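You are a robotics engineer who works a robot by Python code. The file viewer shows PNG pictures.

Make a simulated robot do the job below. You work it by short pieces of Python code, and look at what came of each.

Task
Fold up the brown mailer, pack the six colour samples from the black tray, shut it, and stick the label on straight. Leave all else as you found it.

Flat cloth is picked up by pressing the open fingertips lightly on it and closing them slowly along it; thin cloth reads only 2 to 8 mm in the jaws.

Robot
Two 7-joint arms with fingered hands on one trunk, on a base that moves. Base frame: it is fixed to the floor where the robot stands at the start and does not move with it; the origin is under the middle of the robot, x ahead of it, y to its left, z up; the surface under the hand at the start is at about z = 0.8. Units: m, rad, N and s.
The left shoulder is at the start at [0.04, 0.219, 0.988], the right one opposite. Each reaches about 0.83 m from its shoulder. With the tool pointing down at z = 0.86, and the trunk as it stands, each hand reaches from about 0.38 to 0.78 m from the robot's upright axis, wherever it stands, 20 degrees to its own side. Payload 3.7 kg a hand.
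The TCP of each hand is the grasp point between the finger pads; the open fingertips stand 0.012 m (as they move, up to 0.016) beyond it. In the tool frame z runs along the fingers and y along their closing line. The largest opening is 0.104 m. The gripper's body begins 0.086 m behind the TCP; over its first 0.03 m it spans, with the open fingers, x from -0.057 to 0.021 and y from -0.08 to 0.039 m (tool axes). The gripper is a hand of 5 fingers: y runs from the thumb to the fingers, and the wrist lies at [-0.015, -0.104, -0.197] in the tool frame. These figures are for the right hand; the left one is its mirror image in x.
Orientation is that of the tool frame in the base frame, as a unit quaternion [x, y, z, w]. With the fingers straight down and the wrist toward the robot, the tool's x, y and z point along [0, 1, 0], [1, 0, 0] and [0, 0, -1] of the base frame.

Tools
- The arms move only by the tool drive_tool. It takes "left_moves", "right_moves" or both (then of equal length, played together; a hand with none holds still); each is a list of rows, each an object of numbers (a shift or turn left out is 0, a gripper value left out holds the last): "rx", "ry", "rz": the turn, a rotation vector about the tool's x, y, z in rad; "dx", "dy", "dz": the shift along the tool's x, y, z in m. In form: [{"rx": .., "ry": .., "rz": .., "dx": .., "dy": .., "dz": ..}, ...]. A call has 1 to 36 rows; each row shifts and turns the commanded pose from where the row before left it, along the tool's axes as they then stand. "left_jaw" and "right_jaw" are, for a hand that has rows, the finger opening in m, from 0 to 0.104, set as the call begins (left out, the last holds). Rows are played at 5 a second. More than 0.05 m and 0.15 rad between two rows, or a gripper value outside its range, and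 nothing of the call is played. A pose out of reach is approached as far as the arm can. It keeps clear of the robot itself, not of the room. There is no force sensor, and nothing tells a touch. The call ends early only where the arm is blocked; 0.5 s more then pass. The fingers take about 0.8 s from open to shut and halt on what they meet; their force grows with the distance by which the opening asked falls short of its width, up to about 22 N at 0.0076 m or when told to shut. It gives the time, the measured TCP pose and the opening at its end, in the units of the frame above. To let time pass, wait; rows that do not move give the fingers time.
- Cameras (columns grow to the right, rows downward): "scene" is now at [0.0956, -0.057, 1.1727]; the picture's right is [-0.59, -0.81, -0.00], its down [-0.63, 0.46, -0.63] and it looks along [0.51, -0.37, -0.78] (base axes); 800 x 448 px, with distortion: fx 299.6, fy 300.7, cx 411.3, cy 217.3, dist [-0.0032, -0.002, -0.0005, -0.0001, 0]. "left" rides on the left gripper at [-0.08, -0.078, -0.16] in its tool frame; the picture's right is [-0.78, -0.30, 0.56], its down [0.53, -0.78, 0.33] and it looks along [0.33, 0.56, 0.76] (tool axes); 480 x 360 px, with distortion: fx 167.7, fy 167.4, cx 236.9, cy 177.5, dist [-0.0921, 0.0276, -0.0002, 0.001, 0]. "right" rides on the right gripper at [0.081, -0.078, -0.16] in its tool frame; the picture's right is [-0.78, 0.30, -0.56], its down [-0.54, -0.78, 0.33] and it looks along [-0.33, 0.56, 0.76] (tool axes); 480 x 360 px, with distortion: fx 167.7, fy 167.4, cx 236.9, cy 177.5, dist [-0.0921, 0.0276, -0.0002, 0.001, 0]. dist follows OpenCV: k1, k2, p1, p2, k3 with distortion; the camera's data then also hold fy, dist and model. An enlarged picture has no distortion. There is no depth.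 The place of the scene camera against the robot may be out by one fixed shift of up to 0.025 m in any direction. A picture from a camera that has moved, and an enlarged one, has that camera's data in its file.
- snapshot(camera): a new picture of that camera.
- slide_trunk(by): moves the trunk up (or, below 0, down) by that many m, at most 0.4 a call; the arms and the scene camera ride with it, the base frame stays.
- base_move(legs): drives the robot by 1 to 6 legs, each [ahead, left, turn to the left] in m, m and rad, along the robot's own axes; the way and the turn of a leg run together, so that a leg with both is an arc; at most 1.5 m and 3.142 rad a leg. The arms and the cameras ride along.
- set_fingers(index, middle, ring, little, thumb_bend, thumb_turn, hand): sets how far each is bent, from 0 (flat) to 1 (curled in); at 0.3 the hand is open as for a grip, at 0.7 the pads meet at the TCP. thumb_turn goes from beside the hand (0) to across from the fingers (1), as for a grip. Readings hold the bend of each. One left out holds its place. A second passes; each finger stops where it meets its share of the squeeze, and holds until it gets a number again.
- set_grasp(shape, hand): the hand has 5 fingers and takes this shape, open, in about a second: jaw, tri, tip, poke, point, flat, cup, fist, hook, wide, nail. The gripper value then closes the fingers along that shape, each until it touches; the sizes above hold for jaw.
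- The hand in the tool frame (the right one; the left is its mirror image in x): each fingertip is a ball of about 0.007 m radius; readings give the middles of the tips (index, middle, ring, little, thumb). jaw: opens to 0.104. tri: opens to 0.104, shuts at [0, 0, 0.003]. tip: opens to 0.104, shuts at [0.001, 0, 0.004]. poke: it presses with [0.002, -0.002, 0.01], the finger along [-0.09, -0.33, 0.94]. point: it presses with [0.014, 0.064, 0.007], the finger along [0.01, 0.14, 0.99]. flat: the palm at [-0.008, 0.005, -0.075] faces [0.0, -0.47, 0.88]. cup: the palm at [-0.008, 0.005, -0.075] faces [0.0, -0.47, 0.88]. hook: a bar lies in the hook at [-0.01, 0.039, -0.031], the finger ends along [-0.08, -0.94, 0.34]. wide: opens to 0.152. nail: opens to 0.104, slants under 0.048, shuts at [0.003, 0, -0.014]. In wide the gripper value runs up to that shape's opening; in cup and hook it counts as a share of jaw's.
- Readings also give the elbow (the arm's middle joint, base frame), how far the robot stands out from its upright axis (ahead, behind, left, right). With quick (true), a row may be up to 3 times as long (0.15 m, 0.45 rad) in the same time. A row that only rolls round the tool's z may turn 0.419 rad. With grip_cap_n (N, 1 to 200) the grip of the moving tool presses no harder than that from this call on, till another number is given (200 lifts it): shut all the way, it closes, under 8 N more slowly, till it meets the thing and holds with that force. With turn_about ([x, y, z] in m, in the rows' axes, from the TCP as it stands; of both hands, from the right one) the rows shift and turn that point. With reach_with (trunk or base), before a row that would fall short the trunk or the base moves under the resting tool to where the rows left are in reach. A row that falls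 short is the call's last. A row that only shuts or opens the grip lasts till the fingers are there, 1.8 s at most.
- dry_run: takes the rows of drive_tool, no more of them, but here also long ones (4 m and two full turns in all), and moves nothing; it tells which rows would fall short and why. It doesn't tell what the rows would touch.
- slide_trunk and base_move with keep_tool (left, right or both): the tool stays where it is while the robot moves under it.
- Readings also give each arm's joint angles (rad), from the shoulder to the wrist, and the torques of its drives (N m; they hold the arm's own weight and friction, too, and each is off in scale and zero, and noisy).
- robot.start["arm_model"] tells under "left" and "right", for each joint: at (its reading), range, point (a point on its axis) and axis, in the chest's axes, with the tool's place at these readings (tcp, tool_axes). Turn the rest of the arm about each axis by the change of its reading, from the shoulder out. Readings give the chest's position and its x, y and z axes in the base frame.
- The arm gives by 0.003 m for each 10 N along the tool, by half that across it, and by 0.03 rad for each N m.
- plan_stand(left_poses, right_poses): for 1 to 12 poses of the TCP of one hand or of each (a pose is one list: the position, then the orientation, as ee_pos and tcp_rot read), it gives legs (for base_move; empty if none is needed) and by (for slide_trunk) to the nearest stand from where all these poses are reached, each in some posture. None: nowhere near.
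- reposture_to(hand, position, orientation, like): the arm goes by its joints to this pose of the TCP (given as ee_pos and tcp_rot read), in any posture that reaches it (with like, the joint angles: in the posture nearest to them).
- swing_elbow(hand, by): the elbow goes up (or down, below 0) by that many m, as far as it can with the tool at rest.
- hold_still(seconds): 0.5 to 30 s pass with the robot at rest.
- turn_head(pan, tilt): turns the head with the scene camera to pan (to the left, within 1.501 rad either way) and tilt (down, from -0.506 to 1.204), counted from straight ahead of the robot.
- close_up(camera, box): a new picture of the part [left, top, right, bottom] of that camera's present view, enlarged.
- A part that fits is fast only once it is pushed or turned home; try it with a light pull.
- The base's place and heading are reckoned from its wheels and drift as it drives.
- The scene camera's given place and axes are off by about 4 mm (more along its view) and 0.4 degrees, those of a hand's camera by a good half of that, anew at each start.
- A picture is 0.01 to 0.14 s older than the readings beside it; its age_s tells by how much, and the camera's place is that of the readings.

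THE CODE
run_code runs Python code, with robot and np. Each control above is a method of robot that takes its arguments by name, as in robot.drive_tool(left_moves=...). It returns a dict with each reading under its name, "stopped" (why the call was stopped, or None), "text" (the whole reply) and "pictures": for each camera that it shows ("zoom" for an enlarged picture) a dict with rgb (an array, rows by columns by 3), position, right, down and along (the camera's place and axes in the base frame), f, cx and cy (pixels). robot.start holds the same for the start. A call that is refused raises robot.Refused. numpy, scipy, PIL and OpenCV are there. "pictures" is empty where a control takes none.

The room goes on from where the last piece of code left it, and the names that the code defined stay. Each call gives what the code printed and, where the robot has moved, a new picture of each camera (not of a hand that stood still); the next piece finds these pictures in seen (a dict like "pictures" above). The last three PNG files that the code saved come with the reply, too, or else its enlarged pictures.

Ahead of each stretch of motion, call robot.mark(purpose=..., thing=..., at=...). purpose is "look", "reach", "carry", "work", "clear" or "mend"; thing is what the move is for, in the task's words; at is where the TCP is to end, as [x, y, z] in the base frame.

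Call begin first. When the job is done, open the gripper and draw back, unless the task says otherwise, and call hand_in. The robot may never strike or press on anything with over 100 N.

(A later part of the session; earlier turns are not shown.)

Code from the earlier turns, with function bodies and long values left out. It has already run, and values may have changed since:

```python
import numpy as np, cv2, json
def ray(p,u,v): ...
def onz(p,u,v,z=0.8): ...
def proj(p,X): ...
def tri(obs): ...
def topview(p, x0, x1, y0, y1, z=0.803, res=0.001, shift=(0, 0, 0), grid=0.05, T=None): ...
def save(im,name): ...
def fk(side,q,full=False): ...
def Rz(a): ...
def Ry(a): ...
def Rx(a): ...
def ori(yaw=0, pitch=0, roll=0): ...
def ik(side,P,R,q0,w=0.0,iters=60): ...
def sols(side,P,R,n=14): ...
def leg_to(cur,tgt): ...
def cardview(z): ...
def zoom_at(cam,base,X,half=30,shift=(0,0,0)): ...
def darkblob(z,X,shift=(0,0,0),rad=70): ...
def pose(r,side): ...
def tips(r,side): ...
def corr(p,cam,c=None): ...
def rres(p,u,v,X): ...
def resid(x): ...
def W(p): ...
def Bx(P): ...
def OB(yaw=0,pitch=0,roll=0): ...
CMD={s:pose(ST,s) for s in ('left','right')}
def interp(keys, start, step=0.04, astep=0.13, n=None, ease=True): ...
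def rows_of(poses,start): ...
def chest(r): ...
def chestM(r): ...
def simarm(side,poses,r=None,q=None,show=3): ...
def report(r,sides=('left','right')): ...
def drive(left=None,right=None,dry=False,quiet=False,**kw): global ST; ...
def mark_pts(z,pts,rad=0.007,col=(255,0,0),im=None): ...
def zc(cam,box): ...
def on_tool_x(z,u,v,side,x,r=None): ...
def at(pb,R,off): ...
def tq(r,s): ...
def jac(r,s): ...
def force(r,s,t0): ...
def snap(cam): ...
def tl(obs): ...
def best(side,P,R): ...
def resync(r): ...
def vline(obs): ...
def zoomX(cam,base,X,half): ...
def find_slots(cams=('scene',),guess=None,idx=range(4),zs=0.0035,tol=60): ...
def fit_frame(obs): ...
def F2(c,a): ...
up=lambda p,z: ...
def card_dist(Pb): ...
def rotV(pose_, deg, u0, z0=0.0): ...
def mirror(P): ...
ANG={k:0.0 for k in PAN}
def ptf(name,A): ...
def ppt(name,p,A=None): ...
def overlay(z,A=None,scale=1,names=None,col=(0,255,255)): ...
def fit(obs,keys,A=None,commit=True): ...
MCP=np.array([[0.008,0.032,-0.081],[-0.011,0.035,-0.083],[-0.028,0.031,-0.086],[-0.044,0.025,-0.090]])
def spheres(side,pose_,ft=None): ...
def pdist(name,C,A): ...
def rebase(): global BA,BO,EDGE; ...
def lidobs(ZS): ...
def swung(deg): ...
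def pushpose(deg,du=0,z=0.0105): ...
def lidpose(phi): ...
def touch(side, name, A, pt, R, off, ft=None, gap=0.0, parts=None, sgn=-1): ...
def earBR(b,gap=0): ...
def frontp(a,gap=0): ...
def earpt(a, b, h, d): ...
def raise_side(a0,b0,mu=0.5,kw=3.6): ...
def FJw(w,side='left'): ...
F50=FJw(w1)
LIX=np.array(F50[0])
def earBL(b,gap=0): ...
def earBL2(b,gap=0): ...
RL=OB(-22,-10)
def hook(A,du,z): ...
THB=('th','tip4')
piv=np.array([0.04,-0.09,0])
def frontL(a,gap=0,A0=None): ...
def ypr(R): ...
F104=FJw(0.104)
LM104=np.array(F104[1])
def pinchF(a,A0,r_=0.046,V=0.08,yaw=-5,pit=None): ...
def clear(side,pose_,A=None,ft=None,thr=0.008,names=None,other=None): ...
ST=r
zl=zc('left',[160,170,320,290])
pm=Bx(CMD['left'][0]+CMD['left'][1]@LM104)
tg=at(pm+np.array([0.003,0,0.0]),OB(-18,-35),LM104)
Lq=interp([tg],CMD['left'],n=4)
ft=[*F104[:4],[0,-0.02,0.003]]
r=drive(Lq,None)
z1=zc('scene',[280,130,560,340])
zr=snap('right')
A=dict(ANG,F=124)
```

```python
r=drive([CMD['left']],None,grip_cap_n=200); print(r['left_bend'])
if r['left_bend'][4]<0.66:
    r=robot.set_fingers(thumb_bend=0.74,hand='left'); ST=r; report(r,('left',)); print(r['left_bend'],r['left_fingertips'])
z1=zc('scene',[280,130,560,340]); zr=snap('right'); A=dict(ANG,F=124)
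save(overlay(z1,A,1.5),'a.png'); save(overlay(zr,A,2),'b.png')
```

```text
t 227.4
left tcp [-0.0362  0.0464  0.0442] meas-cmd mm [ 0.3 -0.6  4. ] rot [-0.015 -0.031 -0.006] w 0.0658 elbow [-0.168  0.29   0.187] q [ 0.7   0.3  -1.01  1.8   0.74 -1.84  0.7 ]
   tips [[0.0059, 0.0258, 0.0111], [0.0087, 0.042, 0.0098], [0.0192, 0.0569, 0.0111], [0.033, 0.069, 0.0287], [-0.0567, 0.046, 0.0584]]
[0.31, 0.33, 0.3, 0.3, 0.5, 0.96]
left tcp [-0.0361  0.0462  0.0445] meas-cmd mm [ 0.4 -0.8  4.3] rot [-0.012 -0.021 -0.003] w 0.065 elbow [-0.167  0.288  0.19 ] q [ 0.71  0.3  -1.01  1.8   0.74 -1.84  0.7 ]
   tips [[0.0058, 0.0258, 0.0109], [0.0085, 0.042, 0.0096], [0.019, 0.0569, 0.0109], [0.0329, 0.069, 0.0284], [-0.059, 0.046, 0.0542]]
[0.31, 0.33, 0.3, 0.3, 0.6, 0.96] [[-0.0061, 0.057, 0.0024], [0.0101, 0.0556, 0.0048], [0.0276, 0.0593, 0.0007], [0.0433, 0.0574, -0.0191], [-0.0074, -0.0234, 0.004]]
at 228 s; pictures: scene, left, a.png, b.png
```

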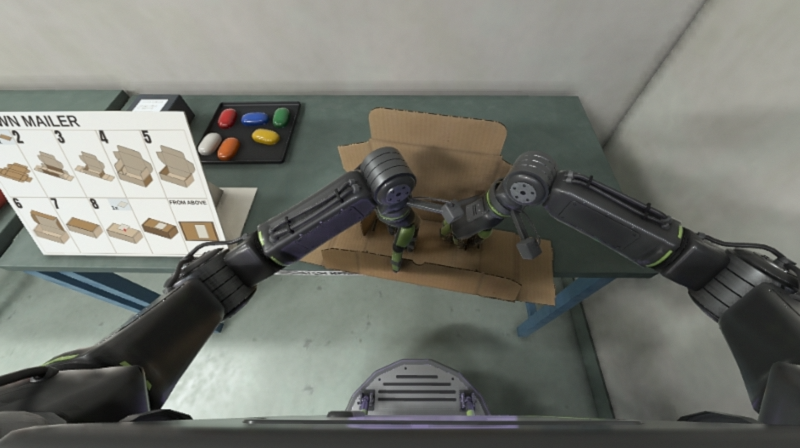

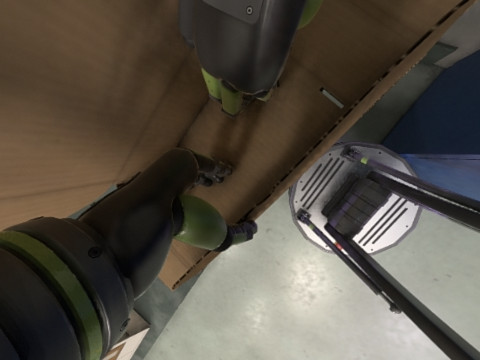

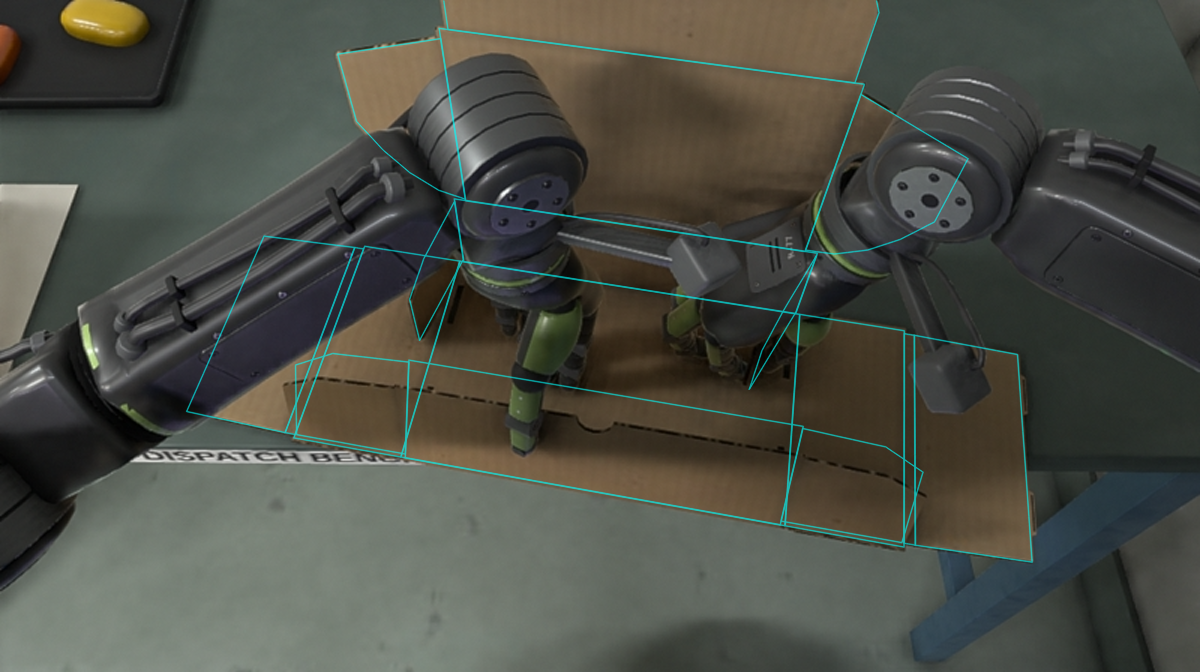

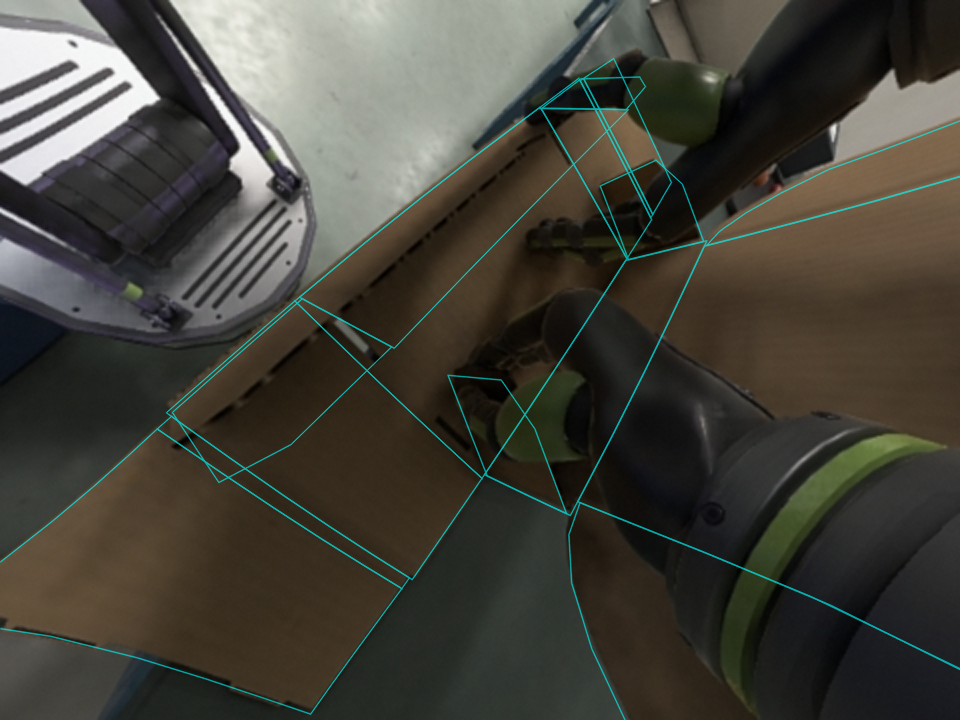

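```python
LTn=np.array(ST['left_fingertips'][4]); ftn=ST['left_fingertips']
K=[at((-0.0475,0.049,0.0475),OB(-18,-28.5),LTn),at((-0.039,0.052,0.040),OB(-18,-22.5),LTn)]
Lq=interp(K,CMD['left'],n=5)
oth=spheres('right',pose(ST,'right'))
for p in Lq: print('mid',Bx(p[0]+p[1]@np.array(ftn[1])).round(4),'th',Bx(p[0]+p[1]@LTn).round(3),ypr(p[1]),clear('left',p,dict(ANG,F=133),ftn,names=['F','base','BL','lid','B'],other=oth))
robot.mark(purpose='work',thing='front wall of the brown mailer: crease it past upright',at=Lq[-1][0].tolist())
r=drive(Lq,None); print(r['left_bend'])
z1=zc('scene',[280,130,560,340]); zr=snap('right'); A=dict(ANG,F=133)
save(overlay(z1,A,1.5),'a.png'); save(overlay(zr,A,2),'b.png')
```

```text
mid [0.0113 0.0436 0.0055] th [-0.056  0.047  0.05 ] [-18.  -33.4   0. ] {'base': ('tip1', -5), 'table': ('tip1', -2)}
mid [0.0191 0.044  0.0077] th [-0.051  0.048  0.048] [-18.  -30.3   0. ] {'base': ('tip1', -2), 'table': ('tip1', 1)}
mid [0.0262 0.0447 0.0091] th [-0.046  0.05   0.046] [-18.  -27.2  -0. ] {'F': ('tip4', 8), 'base': ('tip1', -1), 'table': ('tip1', 2)}
mid [0.0325 0.0457 0.009 ] th [-0.041  0.051  0.042] [-18.  -24.1   0. ] {'F': ('tip4', 2), 'base': ('tip1', -1), 'table': ('tip1', 2)}
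mid [0.0355 0.0462 0.009 ] th [-0.039  0.052  0.04 ] [-18.  -22.5   0. ] {'F': ('tip4', -1), 'base': ('tip1', -1), 'table': ('tip1', 2)}
t 229.7
left tcp [-0.0145  0.0492  0.0361] meas-cmd mm [ 0.2 -2.7  1.4] rot [-0.01  -0.011 -0.005] w 0.0641 elbow [-0.182  0.315  0.185] q [ 0.67  0.38 -1.03  1.9   0.62 -1.67  0.7 ]
   tips [[0.033, 0.0269, 0.0128], [0.0416, 0.0409, 0.0112], [0.0462, 0.0581, 0.0134], [0.0564, 0.0713, 0.0324], [-0.0378, 0.0479, 0.0407]]
[0.31, 0.29, 0.3, 0.3, 0.6, 0.96]
at 230 s; pictures: scene, left, a.png, b.png
```

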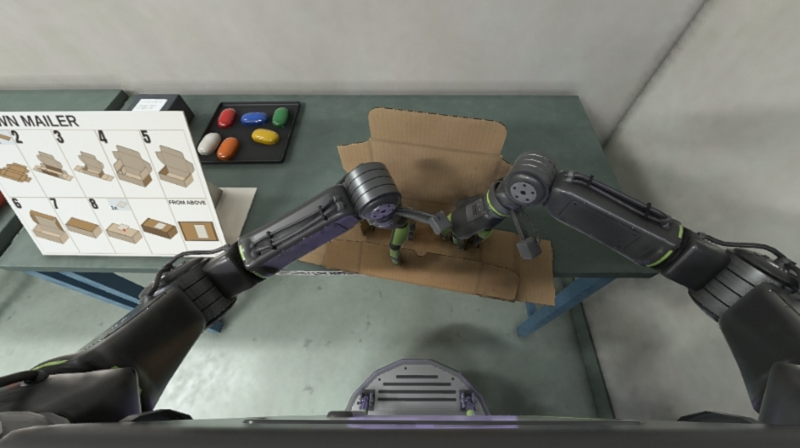

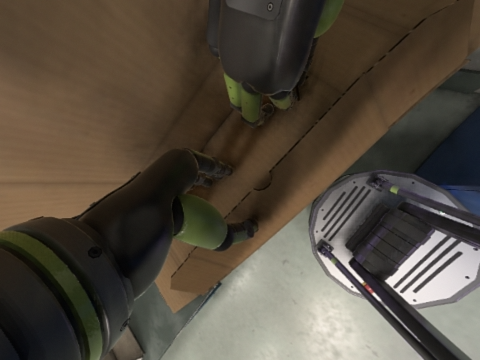

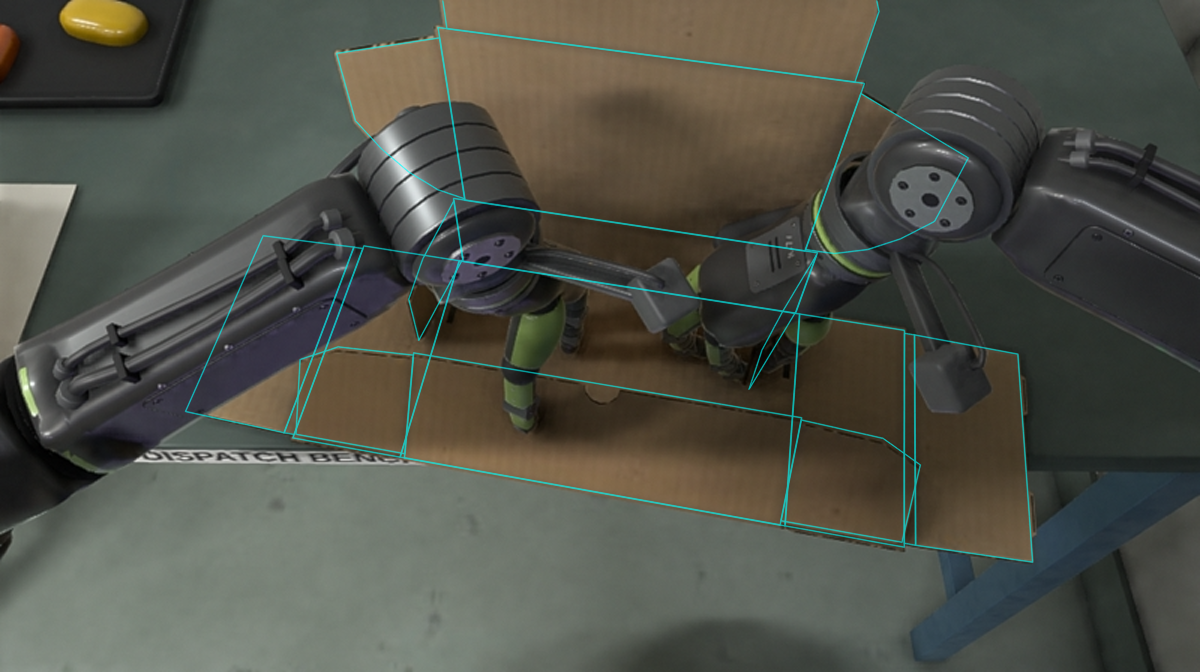

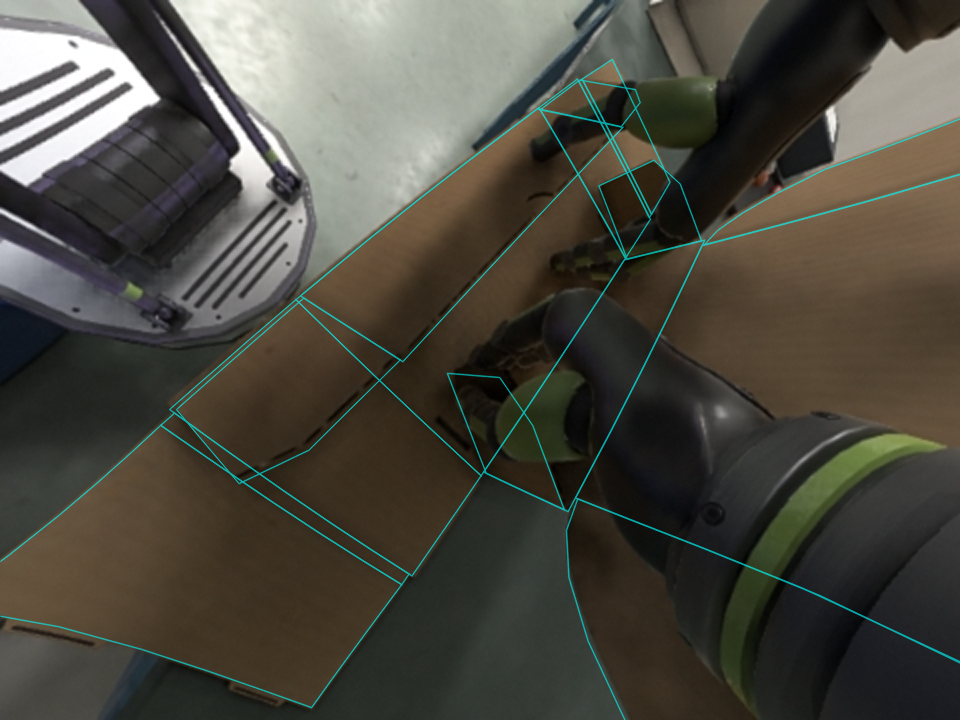

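```python
r=robot.hold_still(seconds=15); ST=r
ANG['F']=131; rebase(); report(ST)
def spheres(side,pose_,ft=None):
    g=np.array([-1 if side=='left' else 1,1,1]); ft=np.array(ft if ft is not None else ST[side+'_fingertips'])*g
    S=[((0.088,-0.088,-0.172),0.033,'cam'),((0.045,-0.095,-0.185),0.015,'cam'),((-0.015,-0.06,-0.139),0.033,'wrist'),((-0.015,-0.082,-0.168),0.036,'wrist'),((-0.015,-0.104,-0.197),0.042,'wrist'),((-0.015,-0.137,-0.241),0.055,'wrist')]
    for x in (0.003,-0.017,-0.039):
        for y,z in ((-0.03,-0.122),(-0.005,-0.105),(0.021,-0.090)): S.append(((x,y,z),0.019,'palm'))
    for i in range(4):
        m=MCP[i]; t=ft[i]; L=(0.085,0.092,0.088,0.074)[i]; d=np.linalg.norm(t-m); u=(t-m)/d; n=np.array([0,u[2],-u[1]])
        h=np.sqrt(max(L*L-d*d,0))/2; pip=m+u*d*0.55+n*h
        for a in (0.35,0.7,1.0): S.append((m+(pip-m)*a,0.0095,'f%d'%i))
        S.append(((pip*2+t)/3+n*h*0.2,0.0085,'f%d'%i)); S.append(((pip+2*t)/3+n*h*0.2,0.008,'f%d'%i)); S.append((t,0.007,'tip%d'%i))
    b=np.array([0.005,-0.03,-0.105]); t=ft[4]; d=np.linalg.norm(t-b); u=(t-b)/d; n=np.array([0,-u[2],u[1]]); h=np.interp(t[1],[-0.06,-0.008],[0.002,0.012])
    for a,r_,k in ((0.15,0.019,0.3),(0.35,0.018,0.7),(0.56,0.012,1.0),(0.68,0.0095,0.95),(0.78,0.0095,0.8),(0.88,0.009,0.55)): S.append((b+u*d*a+n*h*k,r_,'th'))
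    S.append((t,0.008,'tip4'))
    C=np.array([s[0] for s in S],float)*g
    return Bx(pose_[0]+C@pose_[1].T),np.array([s[1] for s in S]),[s[2] for s in S]
zl=snap('left'); zr=snap('right'); z1=zc('scene',[280,130,560,340])
def show_hand(z,side,pose_,ft=None,im=None,sc=1):
    im=z['rgb'].copy() if im is None else im
    C,r_,nm=spheres(side,pose_,ft)
    for X,rad in zip(W(C),r_):
        u,v=proj(z,X)[0]*sc; d=(X-z['position'])@z['along']
        if d>0.03 and abs(u)<5000 and abs(v)<5000: cv2.circle(im,(int(round(u)),int(round(v))),max(1,int(sc*rad*z['f']/d)),(255,80,80),1)
    return im
zr=zc('right',[200,0,420,165]); save(show_hand(zr,'left',pose(ST,'left'),None,overlay(zr,ANG,2),2),'b.png')
save(show_hand(z1,'right',pose(ST,'right'),None,show_hand(z1,'left',pose(ST,'left'),None,overlay(z1,ANG,1.5),1.5),1.5),'a.png')
```

```text
frame [ 0.2242 -0.2469  0.8   ] -17.29556388316631 edge -0.05270899596633829
left tcp [-0.0297  0.0485  0.036 ] meas-cmd mm [ 0.5 -2.5  1.3] rot [-0.01  -0.014 -0.005] w 0.0636 elbow [-0.221  0.298  0.185] q [ 0.67  0.39 -1.03  1.9   0.62 -1.67  0.7 ]
   tips [[0.0196, 0.0305, 0.0128], [0.0269, 0.0452, 0.0112], [0.03, 0.0627, 0.0133], [0.039, 0.0768, 0.0323], [-0.0524, 0.0444, 0.0398]]
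right tcp [ 0.0284 -0.1105  0.027 ] meas-cmd mm [ 4.   4.3 10. ] rot [ 0.029 -0.011  0.002] w 0.006 elbow [-0.101 -0.418  0.233] q [ 0.76  0.67 -1.08  1.86  1.07 -1.3  -0.62]
   tips [[0.0197, -0.0895, 0.0123], [0.0337, -0.0614, 0.0115], [0.0451, -0.0489, 0.0122], [0.059, -0.1077, 0.0579], [0.0228, -0.1051, 0.0262]]
at 245 s; pictures: scene, b.png, a.png
```

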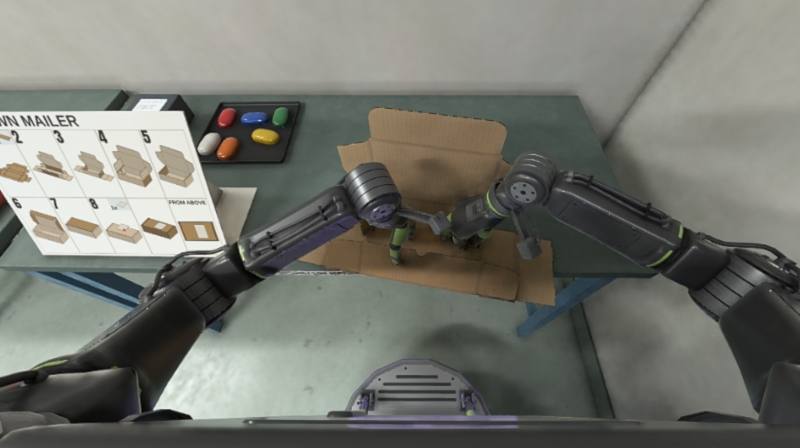

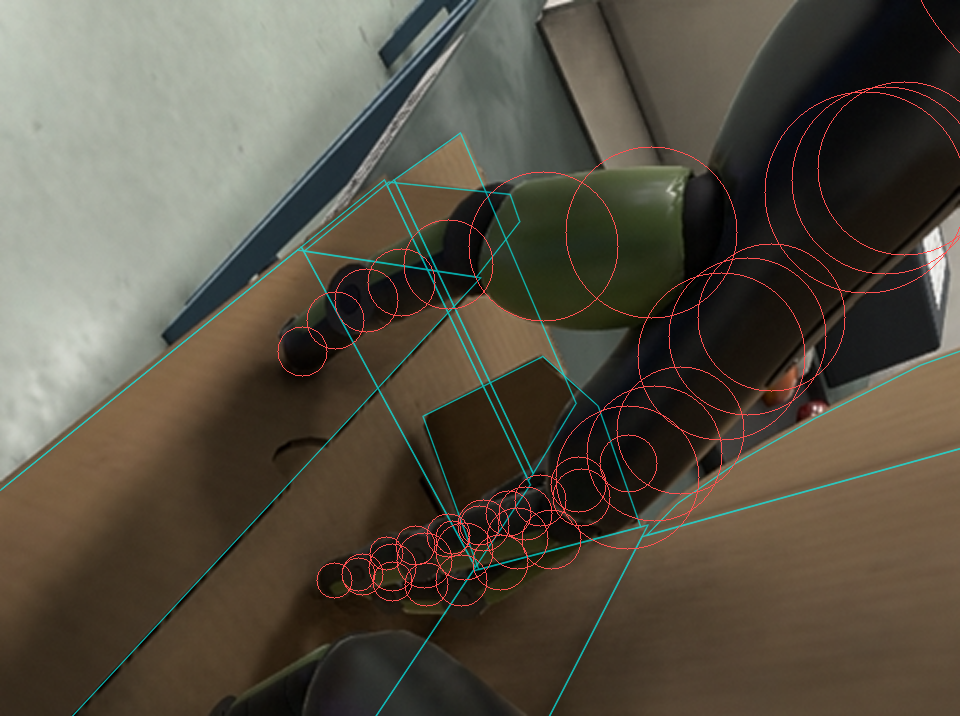

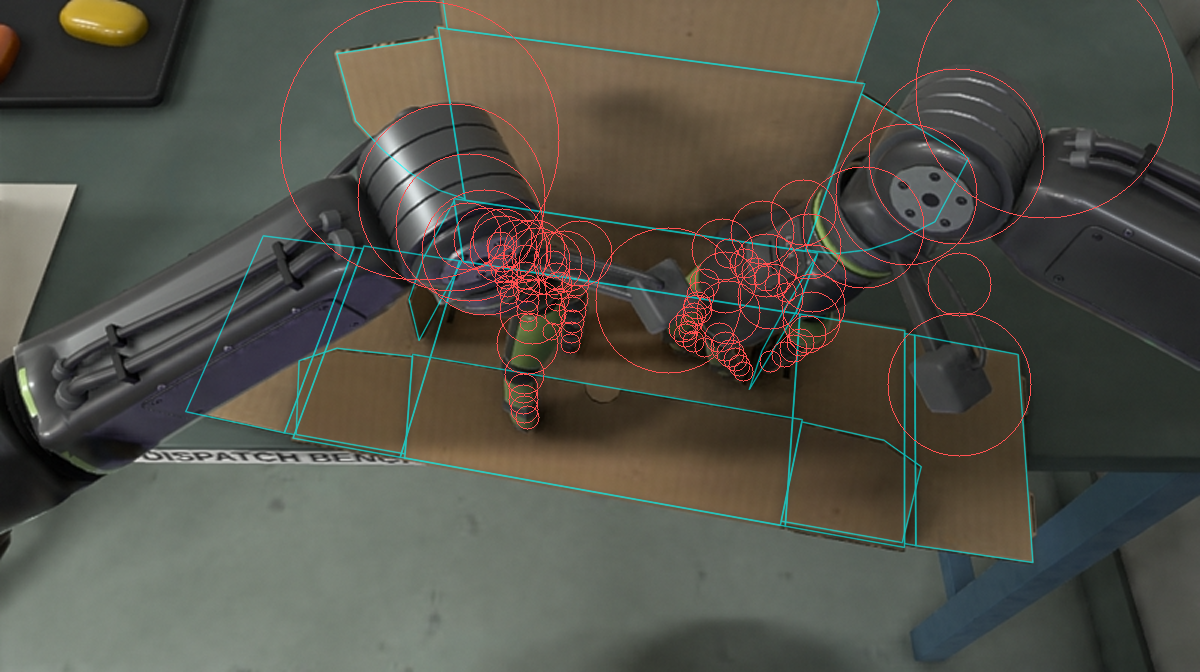

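```python
LT50=np.array(F50[4])
def earFL(b,gap=0):
    A=dict(ANG,F=np.interp(b,[0,60,133],[86,85,77]),FL=b); yaw=np.interp(b,[0,45,90,133],[-52,-62,-72,-80]); pit=np.interp(b,[0,90,133],[4,0,-2])
    return touch('left','FL',A,(-0.079-np.interp(b,[0,133],[0.036,0.026]),0.123+0.057),OB(yaw,pit),LT50,F50,gap,parts=THB),A
K=[at((-0.080,0.060,0.054),OB(-26,-12),LT50),at((-0.110,0.105,0.050),OB(-40,0),LT50),at((-0.113,0.165,0.040),OB(-50,4),LT50)]
E=[earFL(b) for b in (0,22,45,68,90,112,133)]
Lq=interp(K+[e[0] for e in E],CMD['left'],step=0.026,astep=0.13)
oth=spheres('right',pose(ST,'right'))
for p in Lq[:8]: print('th',Bx(p[0]+p[1]@LT50).round(3),ypr(p[1]),clear('left',p,dict(ANG,F=80),F50,other=oth))
for p,A in E: print(A['FL'],'th',Bx(p[0]+p[1]@LT50).round(3),ypr(p[1]),clear('left',p,A,F50,thr=0.012,other=oth))
print(len(Lq)); simarm('left',Lq); drive(Lq,None,dry=True)
```

```text
th [-0.065  0.059  0.047] [-15.8 -20.2  -0.2] {'table': ('tip1', 16)}
th [-0.074  0.059  0.051] [-21.6 -15.5  -0.3] {'F': ('tip4', 5)}
th [-0.083  0.065  0.054] [-27.4 -10.8  -0.1] {'F': ('tip4', -4)}
th [-0.095  0.083  0.052] [-33.   -6.   -0.4] {'F': ('th', -4)}
th [-0.107  0.101  0.05 ] [-38.7  -1.1  -0.1] {}
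th [-0.111  0.126  0.047] [-43.5   1.4  -0.1] {}
th [-0.112  0.153  0.042] [-48.    3.2  -0.1] {'F': ('tip0', 5)}
th [-0.1    0.173  0.038] [-51.1   4.    0. ] {'FL': ('th', 5)}
0 th [-0.091  0.18   0.037] [-52.   4.   0.] {'FL': ('tip4', 0)}
22 th [-0.069  0.179  0.037] [-56.9   3.    0. ] {'FL': ('tip4', 0), 'BL': ('tip3', 5)}
45 th [-0.048  0.17   0.037] [-62.   2.  -0.] {'FL': ('tip4', 0), 'BL': ('f3', -8)}
68 th [-0.033  0.153  0.038] [-67.1   1.    0. ] {'FL': ('tip4', 0), 'BL': ('f3', 11)}
90 th [-0.027  0.132  0.039] [-72.  -0.   0.] {'FL': ('tip4', 0)}
112 th [-0.029  0.11   0.04 ] [-76.1  -1.    0. ] {'FL': ('tip4', 0)}
133 th [-0.038  0.091  0.038] [-80.  -2.   0.] {'FL': ('tip4', 0)}
14
left 0 err 0.0000 marg 0.36 elbow [-0.227  0.303  0.186] card 0.243 [ 0.66  0.41 -1.04  1.93  0.61 -1.64  0.68]
left 3 err 0.0000 marg 0.31 elbow [-0.285  0.365  0.198] card 0.270 [ 0.55  0.66 -1.04  2.21  0.59 -1.33  0.47]
left 6 err 0.0001 marg 0.28 elbow [-0.356  0.438  0.265] card 0.259 [ 0.47  1.05 -1.02  2.23  0.89 -0.82  0.05]
left 9 err 0.0000 marg 0.58 elbow [-0.303  0.425  0.265] card 0.204 [ 0.7   0.93 -1.09  1.94  1.32 -0.88 -0.48]
left 12 err 0.0000 marg 0.68 elbow [-0.238  0.379  0.245] card 0.222 [ 0.82  0.69 -1.18  1.84  1.33 -1.06 -0.59]
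left 13 err 0.0000 marg 0.67 elbow [-0.233  0.373  0.242] card 0.226 [ 0.82  0.66 -1.2   1.85  1.31 -1.07 -0.59]
every row is in reach
left fingertips at the last pose, as now bent (base frame): [[0.196, -0.237, 0.834], [0.211, -0.243, 0.834], [0.229, -0.243, 0.836], [0.244, -0.244, 0.856], [0.203, -0.159, 0.836]]
at 245 s; pictures: scene
```

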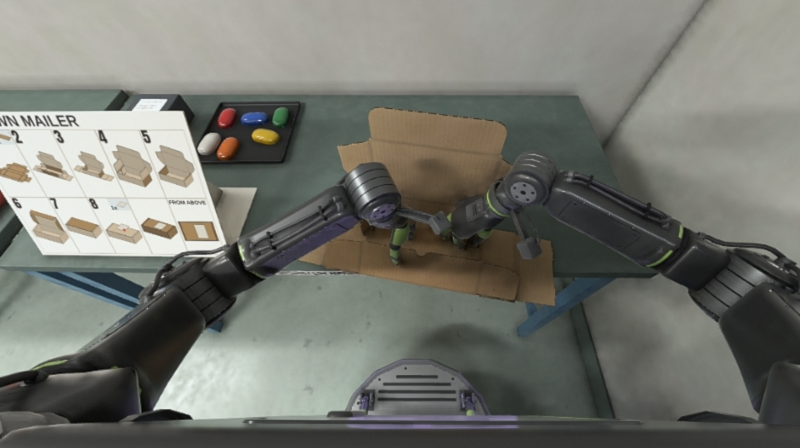

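```python
F64=FJw(0.064); LT64=np.array(F64[4])
def earFL(b,gap=0):
    A=dict(ANG,F=np.interp(b,[0,60,133],[86,85,77]),FL=b); yaw=np.interp(b,[0,22,45,90,133],[-66,-74,-80,-82,-82]); pit=np.interp(b,[0,90,133],[4,2,0])
    return touch('left','FL',A,(-0.079-np.interp(b,[0,133],[0.036,0.026]),0.123+0.057),OB(yaw,pit),LT64,F64,gap,parts=THB),A
K=[at((-0.082,0.058,0.054),OB(-26,-12),LT64),at((-0.113,0.100,0.050),OB(-40,0),LT64),at((-0.111,0.163,0.040),OB(-56,4),LT64)]
E=[earFL(b) for b in (0,22,45,68,90,112,133)]
Lq=interp(K+[e[0] for e in E],CMD['left'],step=0.024,astep=0.13)
for p in Lq[:9]: print('th',Bx(p[0]+p[1]@LT64).round(3),ypr(p[1]),clear('left',p,dict(ANG,F=80),F64,other=oth))
for p,A in E: print(A['FL'],'th',Bx(p[0]+p[1]@LT64).round(3),ypr(p[1]),clear('left',p,A,F64,thr=0.015,other=oth))
print(len(Lq)); simarm('left',Lq); drive(Lq,None,dry=True)
```

```text
th [-0.071  0.059  0.049] [-15.8 -20.2  -0.2] {'F': ('tip4', 7), 'table': ('tip1', 13)}
th [-0.077  0.059  0.052] [-21.6 -15.5  -0.3] {'F': ('tip4', 1)}
th [-0.085  0.062  0.054] [-27.4 -10.8  -0.1] {'F': ('tip4', -6)}
th [-0.098  0.079  0.052] [-33.   -6.   -0.4] {'F': ('th', -4)}
th [-0.11   0.096  0.05 ] [-38.7  -1.1  -0.1] {}
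th [-0.113  0.121  0.047] [-45.2   1.3  -0.1] {}
th [-0.112  0.147  0.043] [-52.    3.   -0.1] {}
th [-0.105  0.168  0.039] [-59.   4.   0.] {'FL': ('th', 8)}
th [-0.09   0.18   0.037] [-66.4   4.    0. ] {'FL': ('th', -7)}
0 th [-0.091  0.18   0.037] [-66.   4.   0.] {'F': ('f0', 6), 'FL': ('th', 0)}
22 th [-0.069  0.179  0.037] [-74.    3.5   0. ] {'FL': ('tip4', 0)}
45 th [-0.048  0.17   0.037] [-80.   3.   0.] {'FL': ('tip4', 0)}
68 th [-0.033  0.153  0.038] [-81.    2.5   0. ] {'FL': ('tip4', 0)}
90 th [-0.027  0.132  0.039] [-82.   2.   0.] {'FL': ('tip4', 0)}
112 th [-0.029  0.11   0.04 ] [-82.   1.   0.] {'FL': ('tip4', 0)}
133 th [-0.038  0.091  0.038] [-82.  -0.   0.] {'FL': ('tip4', 0)}
15
left 0 err 0.0000 marg 0.36 elbow [-0.226  0.302  0.186] card 0.242 [ 0.66  0.4  -1.04  1.93  0.61 -1.64  0.68]
left 3 err 0.0000 marg 0.32 elbow [-0.279  0.359  0.195] card 0.267 [ 0.56  0.64 -1.05  2.19  0.58 -1.34  0.48]
left 6 err 0.0001 marg 0.30 elbow [-0.342  0.433  0.26 ] card 0.263 [ 0.52  1.01 -1.05  2.21  0.94 -0.84 -0.02]
left 9 err 0.0000 marg 0.58 elbow [-0.308  0.432  0.274] card 0.199 [ 0.72  0.97 -1.13  1.93  1.52 -0.9  -0.77]
left 12 err 0.0000 marg 0.73 elbow [-0.243  0.389  0.254] card 0.209 [ 0.84  0.73 -1.18  1.79  1.49 -1.03 -0.79]
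left 14 err 0.0000 marg 0.68 elbow [-0.23   0.374  0.246] card 0.224 [ 0.85  0.66 -1.23  1.83  1.37 -1.04 -0.64]
every row is in reach
left fingertips at the last pose, as now bent (base frame): [[0.192, -0.243, 0.837], [0.207, -0.25, 0.837], [0.225, -0.251, 0.839], [0.24, -0.251, 0.859], [0.201, -0.166, 0.836]]
at 245 s; pictures: scene
```

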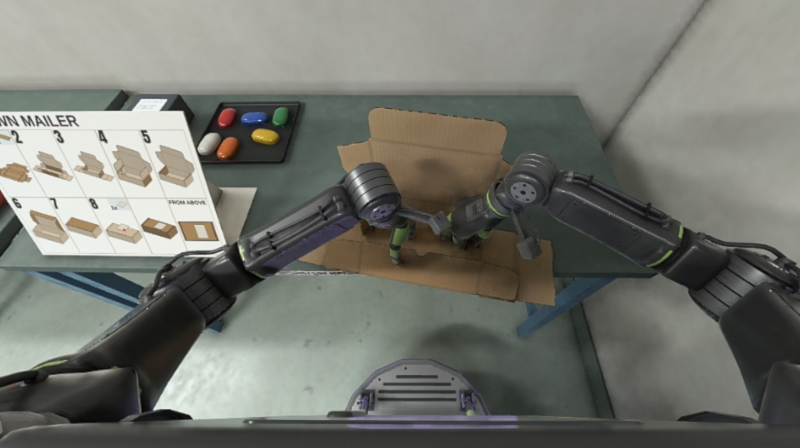

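```python
robot.mark(purpose='work',thing='front-left ear of the brown mailer: fold it in',at=Lq[-1][0].tolist())
r=drive(Lq,None,left_jaw=0.064); report(r,('right',))
z1=zc('scene',[280,130,560,340]); zr=zc('right',[200,0,420,165]); A=dict(ANG,F=77,FL=133)
save(overlay(z1,A,1.5),'a.png'); save(overlay(zr,A,2),'b.png')
```

```text
t 248.9
left tcp [-0.0341  0.0512  0.0402] meas-cmd mm [-1.5  0.  -0.2] rot [-0.005 -0.005 -0.004] w 0.0651 elbow [-0.23   0.375  0.24 ] q [ 0.83  0.66 -1.21  1.85  1.36 -1.04 -0.65]
   tips [[-0.0346, 0.011, 0.0366], [-0.0184, 0.0143, 0.0371], [-0.0017, 0.0165, 0.0399], [0.0134, 0.0146, 0.0525], [-0.0391, 0.0903, 0.0372]]
right tcp [ 0.0284 -0.1093  0.0261] meas-cmd mm [4.  5.6 9.1] rot [ 0.028 -0.01  -0.001] w 0.0059 elbow [-0.102 -0.419  0.233] q [ 0.76  0.68 -1.08  1.86  1.07 -1.3  -0.62]
   tips [[0.0197, -0.0882, 0.0114], [0.0328, -0.06, 0.0105], [0.0453, -0.0477, 0.0113], [0.059, -0.1062, 0.0579], [0.0229, -0.1019, 0.0249]]
at 249 s; pictures: scene, left, a.png, b.png
```

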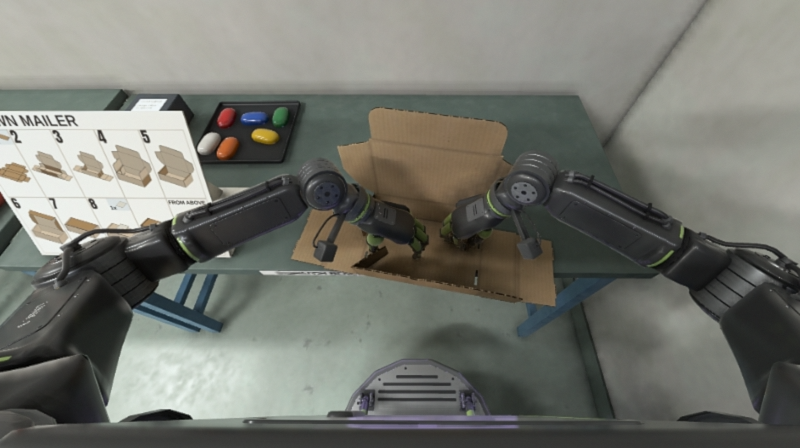

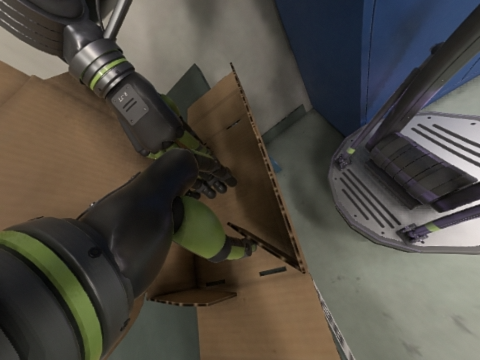

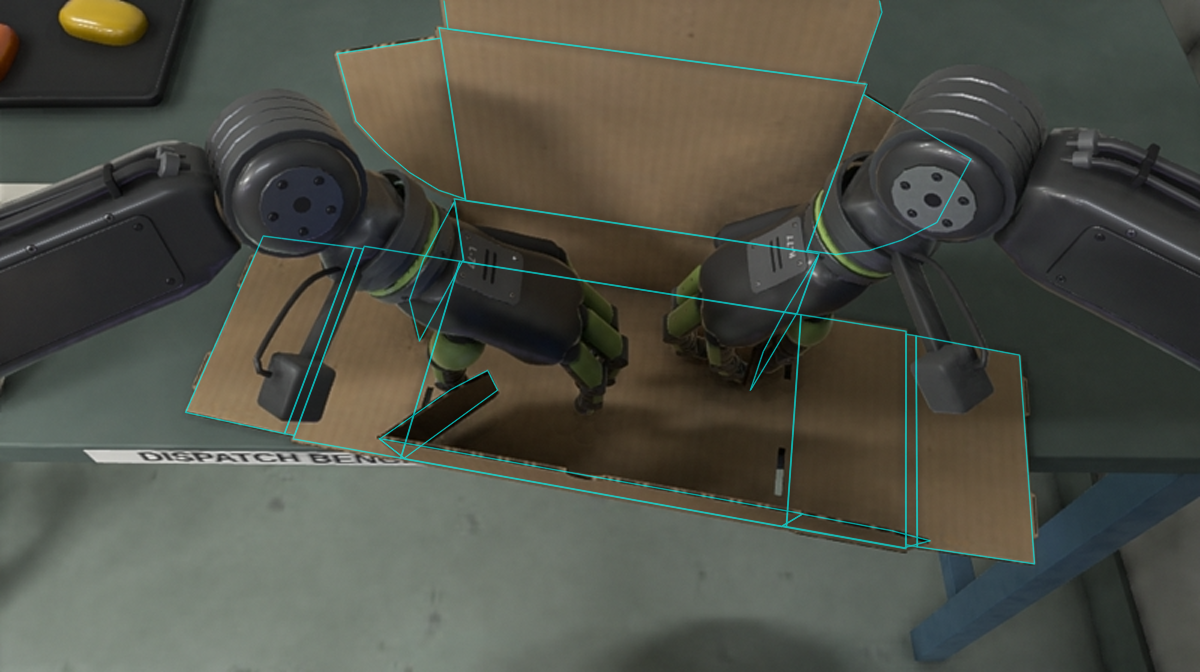

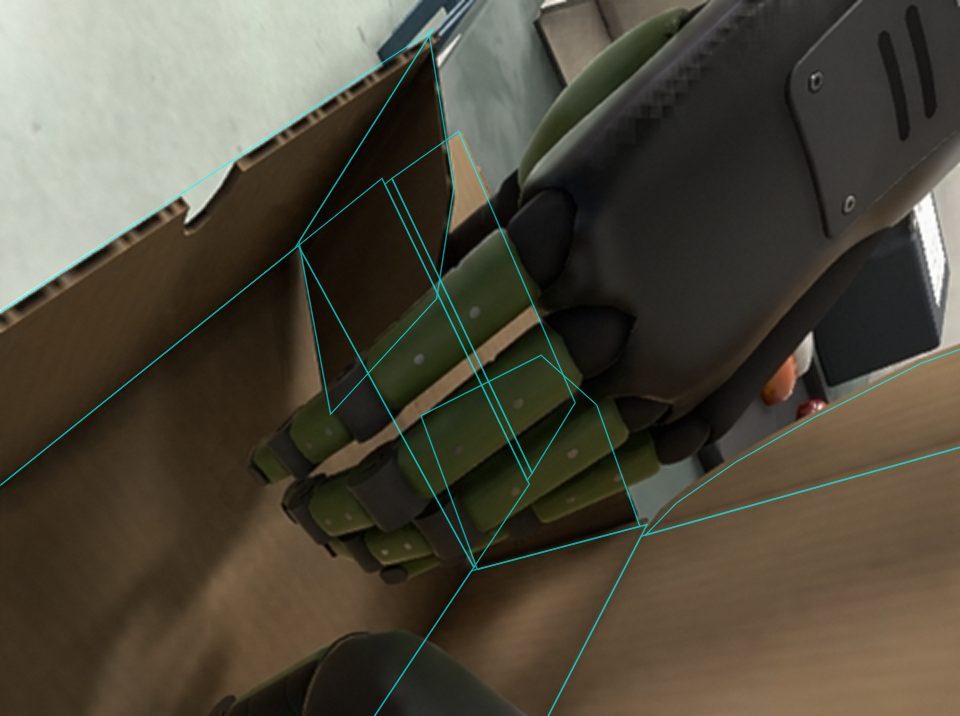

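```python
r=robot.hold_still(seconds=12); ST=r
ANG.update(F=78,FL=133)
print('RL',ypr(RL), 'piv',piv)
def swungA(deg,pv=(0.03,-0.112)):
    pv=np.array([*pv,0]); t=pv-Rz(deg)@pv; return dict(ANG,x=t[0],y=t[1],yaw=deg,F=80,FL=80)
def hookL(deg,du,z,yaw=-14,pit=-10):
    p=ppt('IL',(0.0745+du,0.243),swungA(deg)); p[2]=z; return at(p,OB(yaw+deg,pit,-6),LIX)
K=[at((-0.026,0.118,0.062),OB(-76,0),LT50),at((-0.030,0.150,0.104),OB(-62,-2),LT50),at((0.030,0.190,0.100),OB(-38,-6,-3),LIX),at((0.082,0.236,0.050),OB(-18,-10,-6),LIX),hookL(0,0.017,0.018),hookL(0,0.013,0.0062)]
Lq=interp(K,CMD['left'],step=0.035,astep=0.14)
n0=len(Lq)
Lq+=interp([hookL(d,0.0045,0.0062) for d in (0,3,6,9.8)],Lq[-1],step=0.016)
oth=spheres('right',pose(ST,'right'))
for i,p in enumerate(Lq): print(i,'ix',Bx(p[0]+p[1]@LIX).round(4),'th',Bx(p[0]+p[1]@LT50).round(3),ypr(p[1]),clear('left',p,dict(ANG,F=80,FL=80),F50,thr=0.012,other=oth))
simarm('left',Lq); drive(Lq,None,dry=True)
```

```text
RL [-12.2 -10.    0. ] piv [ 0.04 -0.09  0.  ]
0 ix [-0.0271  0.0322  0.0459] th [-0.033  0.097  0.047] [-79.7  -0.    0. ] {}
1 ix [-0.0147  0.0578  0.0653] th [-0.027  0.122  0.067] [-74.3  -0.2  -0. ] {'FL': ('th', 0)}
2 ix [-0.0083  0.0782  0.0877] th [-0.029  0.14   0.091] [-66.4  -1.4  -0.1] {'FL': ('tip4', 8)}
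3 ix [0.0003 0.1039 0.1003] th [-0.028  0.162  0.105] [-58.6  -2.5  -0.5] {}
4 ix [0.0119 0.1363 0.1002] th [-0.024  0.19   0.106] [-50.8  -3.7  -1.6] {}
5 ix [0.0231 0.1691 0.1001] th [-0.02   0.218  0.107] [-42.9  -5.1  -2.5] {}
6 ix [0.0378 0.1966 0.0927] th [-0.011  0.239  0.101] [-35.1  -6.5  -3.5] {}
7 ix [0.0584 0.2145 0.0732] th [0.004 0.25  0.083] [-27.3  -8.   -4.8] {}
8 ix [0.0785 0.2327 0.0535] th [0.021 0.261 0.065] [-19.4  -9.7  -5.8] {}
9 ix [0.0901 0.242  0.0227] th [0.03  0.265 0.035] [-14.6 -10.   -6. ] {'table': ('tip1', 14)}
10 ix [0.0875 0.243  0.0062] th [0.027 0.266 0.018] [-14. -10.  -6.] {'IL': ('tip0', 5), 'table': ('tip1', -3)}
11 ix [0.0803 0.243  0.0062] th [0.02  0.266 0.018] [-14. -10.  -6.] {'IL': ('tip0', -1), 'table': ('tip1', -3)}
12 ix [0.0665 0.2444 0.0062] th [0.006 0.265 0.018] [-12. -10.  -6.] {'IL': ('tip1', -6), 'table': ('tip1', -3)}
13 ix [0.0526 0.2455 0.0062] th [-0.009  0.264  0.018] [ -9.8 -10.   -6. ] {'IL': ('tip1', -6), 'table': ('tip1', -3)}
14 ix [0.0387 0.2462 0.0062] th [-0.024  0.262  0.018] [ -7.5 -10.   -6. ] {'IL': ('tip1', -6), 'table': ('tip1', -3)}
15 ix [0.0248 0.2462 0.0062] th [-0.038  0.259  0.018] [ -5.3 -10.   -6. ] {'IL': ('tip1', -6), 'table': ('tip1', -3)}
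16 ix [0.0179 0.2462 0.0062] th [-0.045  0.258  0.018] [ -4.2 -10.   -6. ] {'IL': ('tip1', -6), 'table': ('tip1', -3)}
left 0 err 0.0000 marg 0.66 elbow [-0.234  0.382  0.248] card 0.221 [ 0.84  0.69 -1.19  1.85  1.37 -1.05 -0.62]
left 3 err 0.0000 marg 0.53 elbow [-0.263  0.422  0.284] card 0.226 [ 0.9   0.88 -1.09  1.98  1.31 -1.09 -0.25]
left 6 err 0.0000 marg 0.65 elbow [-0.287  0.439  0.3  ] card 0.172 [ 0.89  0.98 -1.04  1.87  1.27 -1.09 -0.01]
left 9 err 0.0000 marg 0.94 elbow [-0.266  0.417  0.272] card 0.126 [ 0.84  0.86 -1.07  1.58  1.13 -1.01  0.21]
left 12 err 0.0000 marg 0.86 elbow [-0.287  0.425  0.27 ] card 0.128 [ 0.77  0.91 -1.07  1.66  1.06 -0.97  0.3 ]
left 15 err 0.0000 marg 0.66 elbow [-0.322  0.44   0.277] card 0.141 [ 0.68  1.02 -1.06  1.85  0.92 -0.96  0.56]
left 16 err 0.0002 marg 0.63 elbow [-0.327  0.442  0.279] card 0.144 [ 0.66  1.04 -1.06  1.88  0.9  -0.96  0.61]
every row is in reach
left fingertips at the last pose, as now bent (base frame): [[0.32, -0.02, 0.804], [0.326, -0.004, 0.802], [0.333, 0.011, 0.804], [0.343, 0.024, 0.814], [0.25, 0.016, 0.818]]
at 261 s; pictures: scene
```

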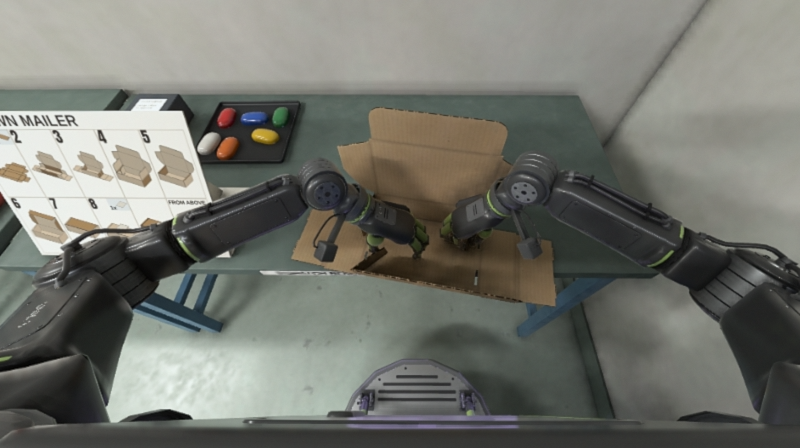

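```python
def hookL(deg,du,z,yaw=-14,pit=-10):
    p=ppt('IL',(0.0745+du,0.243),swungA(deg)); p[2]=z; return at(p,OB(yaw+deg,pit,1),LIX)
K=[at((-0.026,0.120,0.062),OB(-76,0),LT50),at((-0.030,0.152,0.104),OB(-62,-2),LT50),at((0.030,0.190,0.100),OB(-38,-6,0),LIX),at((0.082,0.236,0.050),OB(-18,-10,1),LIX),hookL(0,0.017,0.018),hookL(0,0.014,0.0062)]
Lq=interp(K,CMD['left'],step=0.033,astep=0.14)
Lq+=interp([hookL(d,0.0055,0.0062) for d in (0,3,6,10)],Lq[-1],step=0.016)
robot.mark(purpose='mend',thing='brown mailer blank: swing it square by the left flap',at=Lq[-1][0].tolist())
r=drive(Lq,None,left_jaw=0.05); report(r,('right',))
z1=zc('scene',[280,130,560,340]); zr=zc('right',[200,0,420,165]); A=swungA(10)
save(overlay(z1,A,1.5),'a.png'); save(overlay(zr,A,2),'b.png')
```

```text
t 265.0
left tcp [-0.0109  0.252   0.0182] meas-cmd mm [ 1.9 -2.3  2.6] rot [-0.004 -0.024 -0.005] w 0.0505 elbow [-0.321  0.432  0.271] q [ 0.64  1.   -1.05  1.94  0.72 -1.07  0.68]
   tips [[0.0207, 0.2438, 0.0099], [0.0215, 0.2603, 0.0095], [0.023, 0.277, 0.0126], [0.0282, 0.2912, 0.0247], [-0.0437, 0.2543, 0.02]]
right tcp [ 0.0233 -0.108   0.0251] meas-cmd mm [-1.1  6.8  8.1] rot [ 0.023 -0.001  0.02 ] w 0.0068 elbow [-0.101 -0.416  0.234] q [ 0.76  0.67 -1.09  1.86  1.08 -1.31 -0.64]
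   tips [[0.0141, -0.0912, 0.0127], [0.0238, -0.0627, 0.0094], [0.0388, -0.0462, 0.0098], [0.0568, -0.1033, 0.0569], [0.02, -0.1057, 0.0265]]
at 265 s; pictures: scene, right, left, a.png, b.png
```

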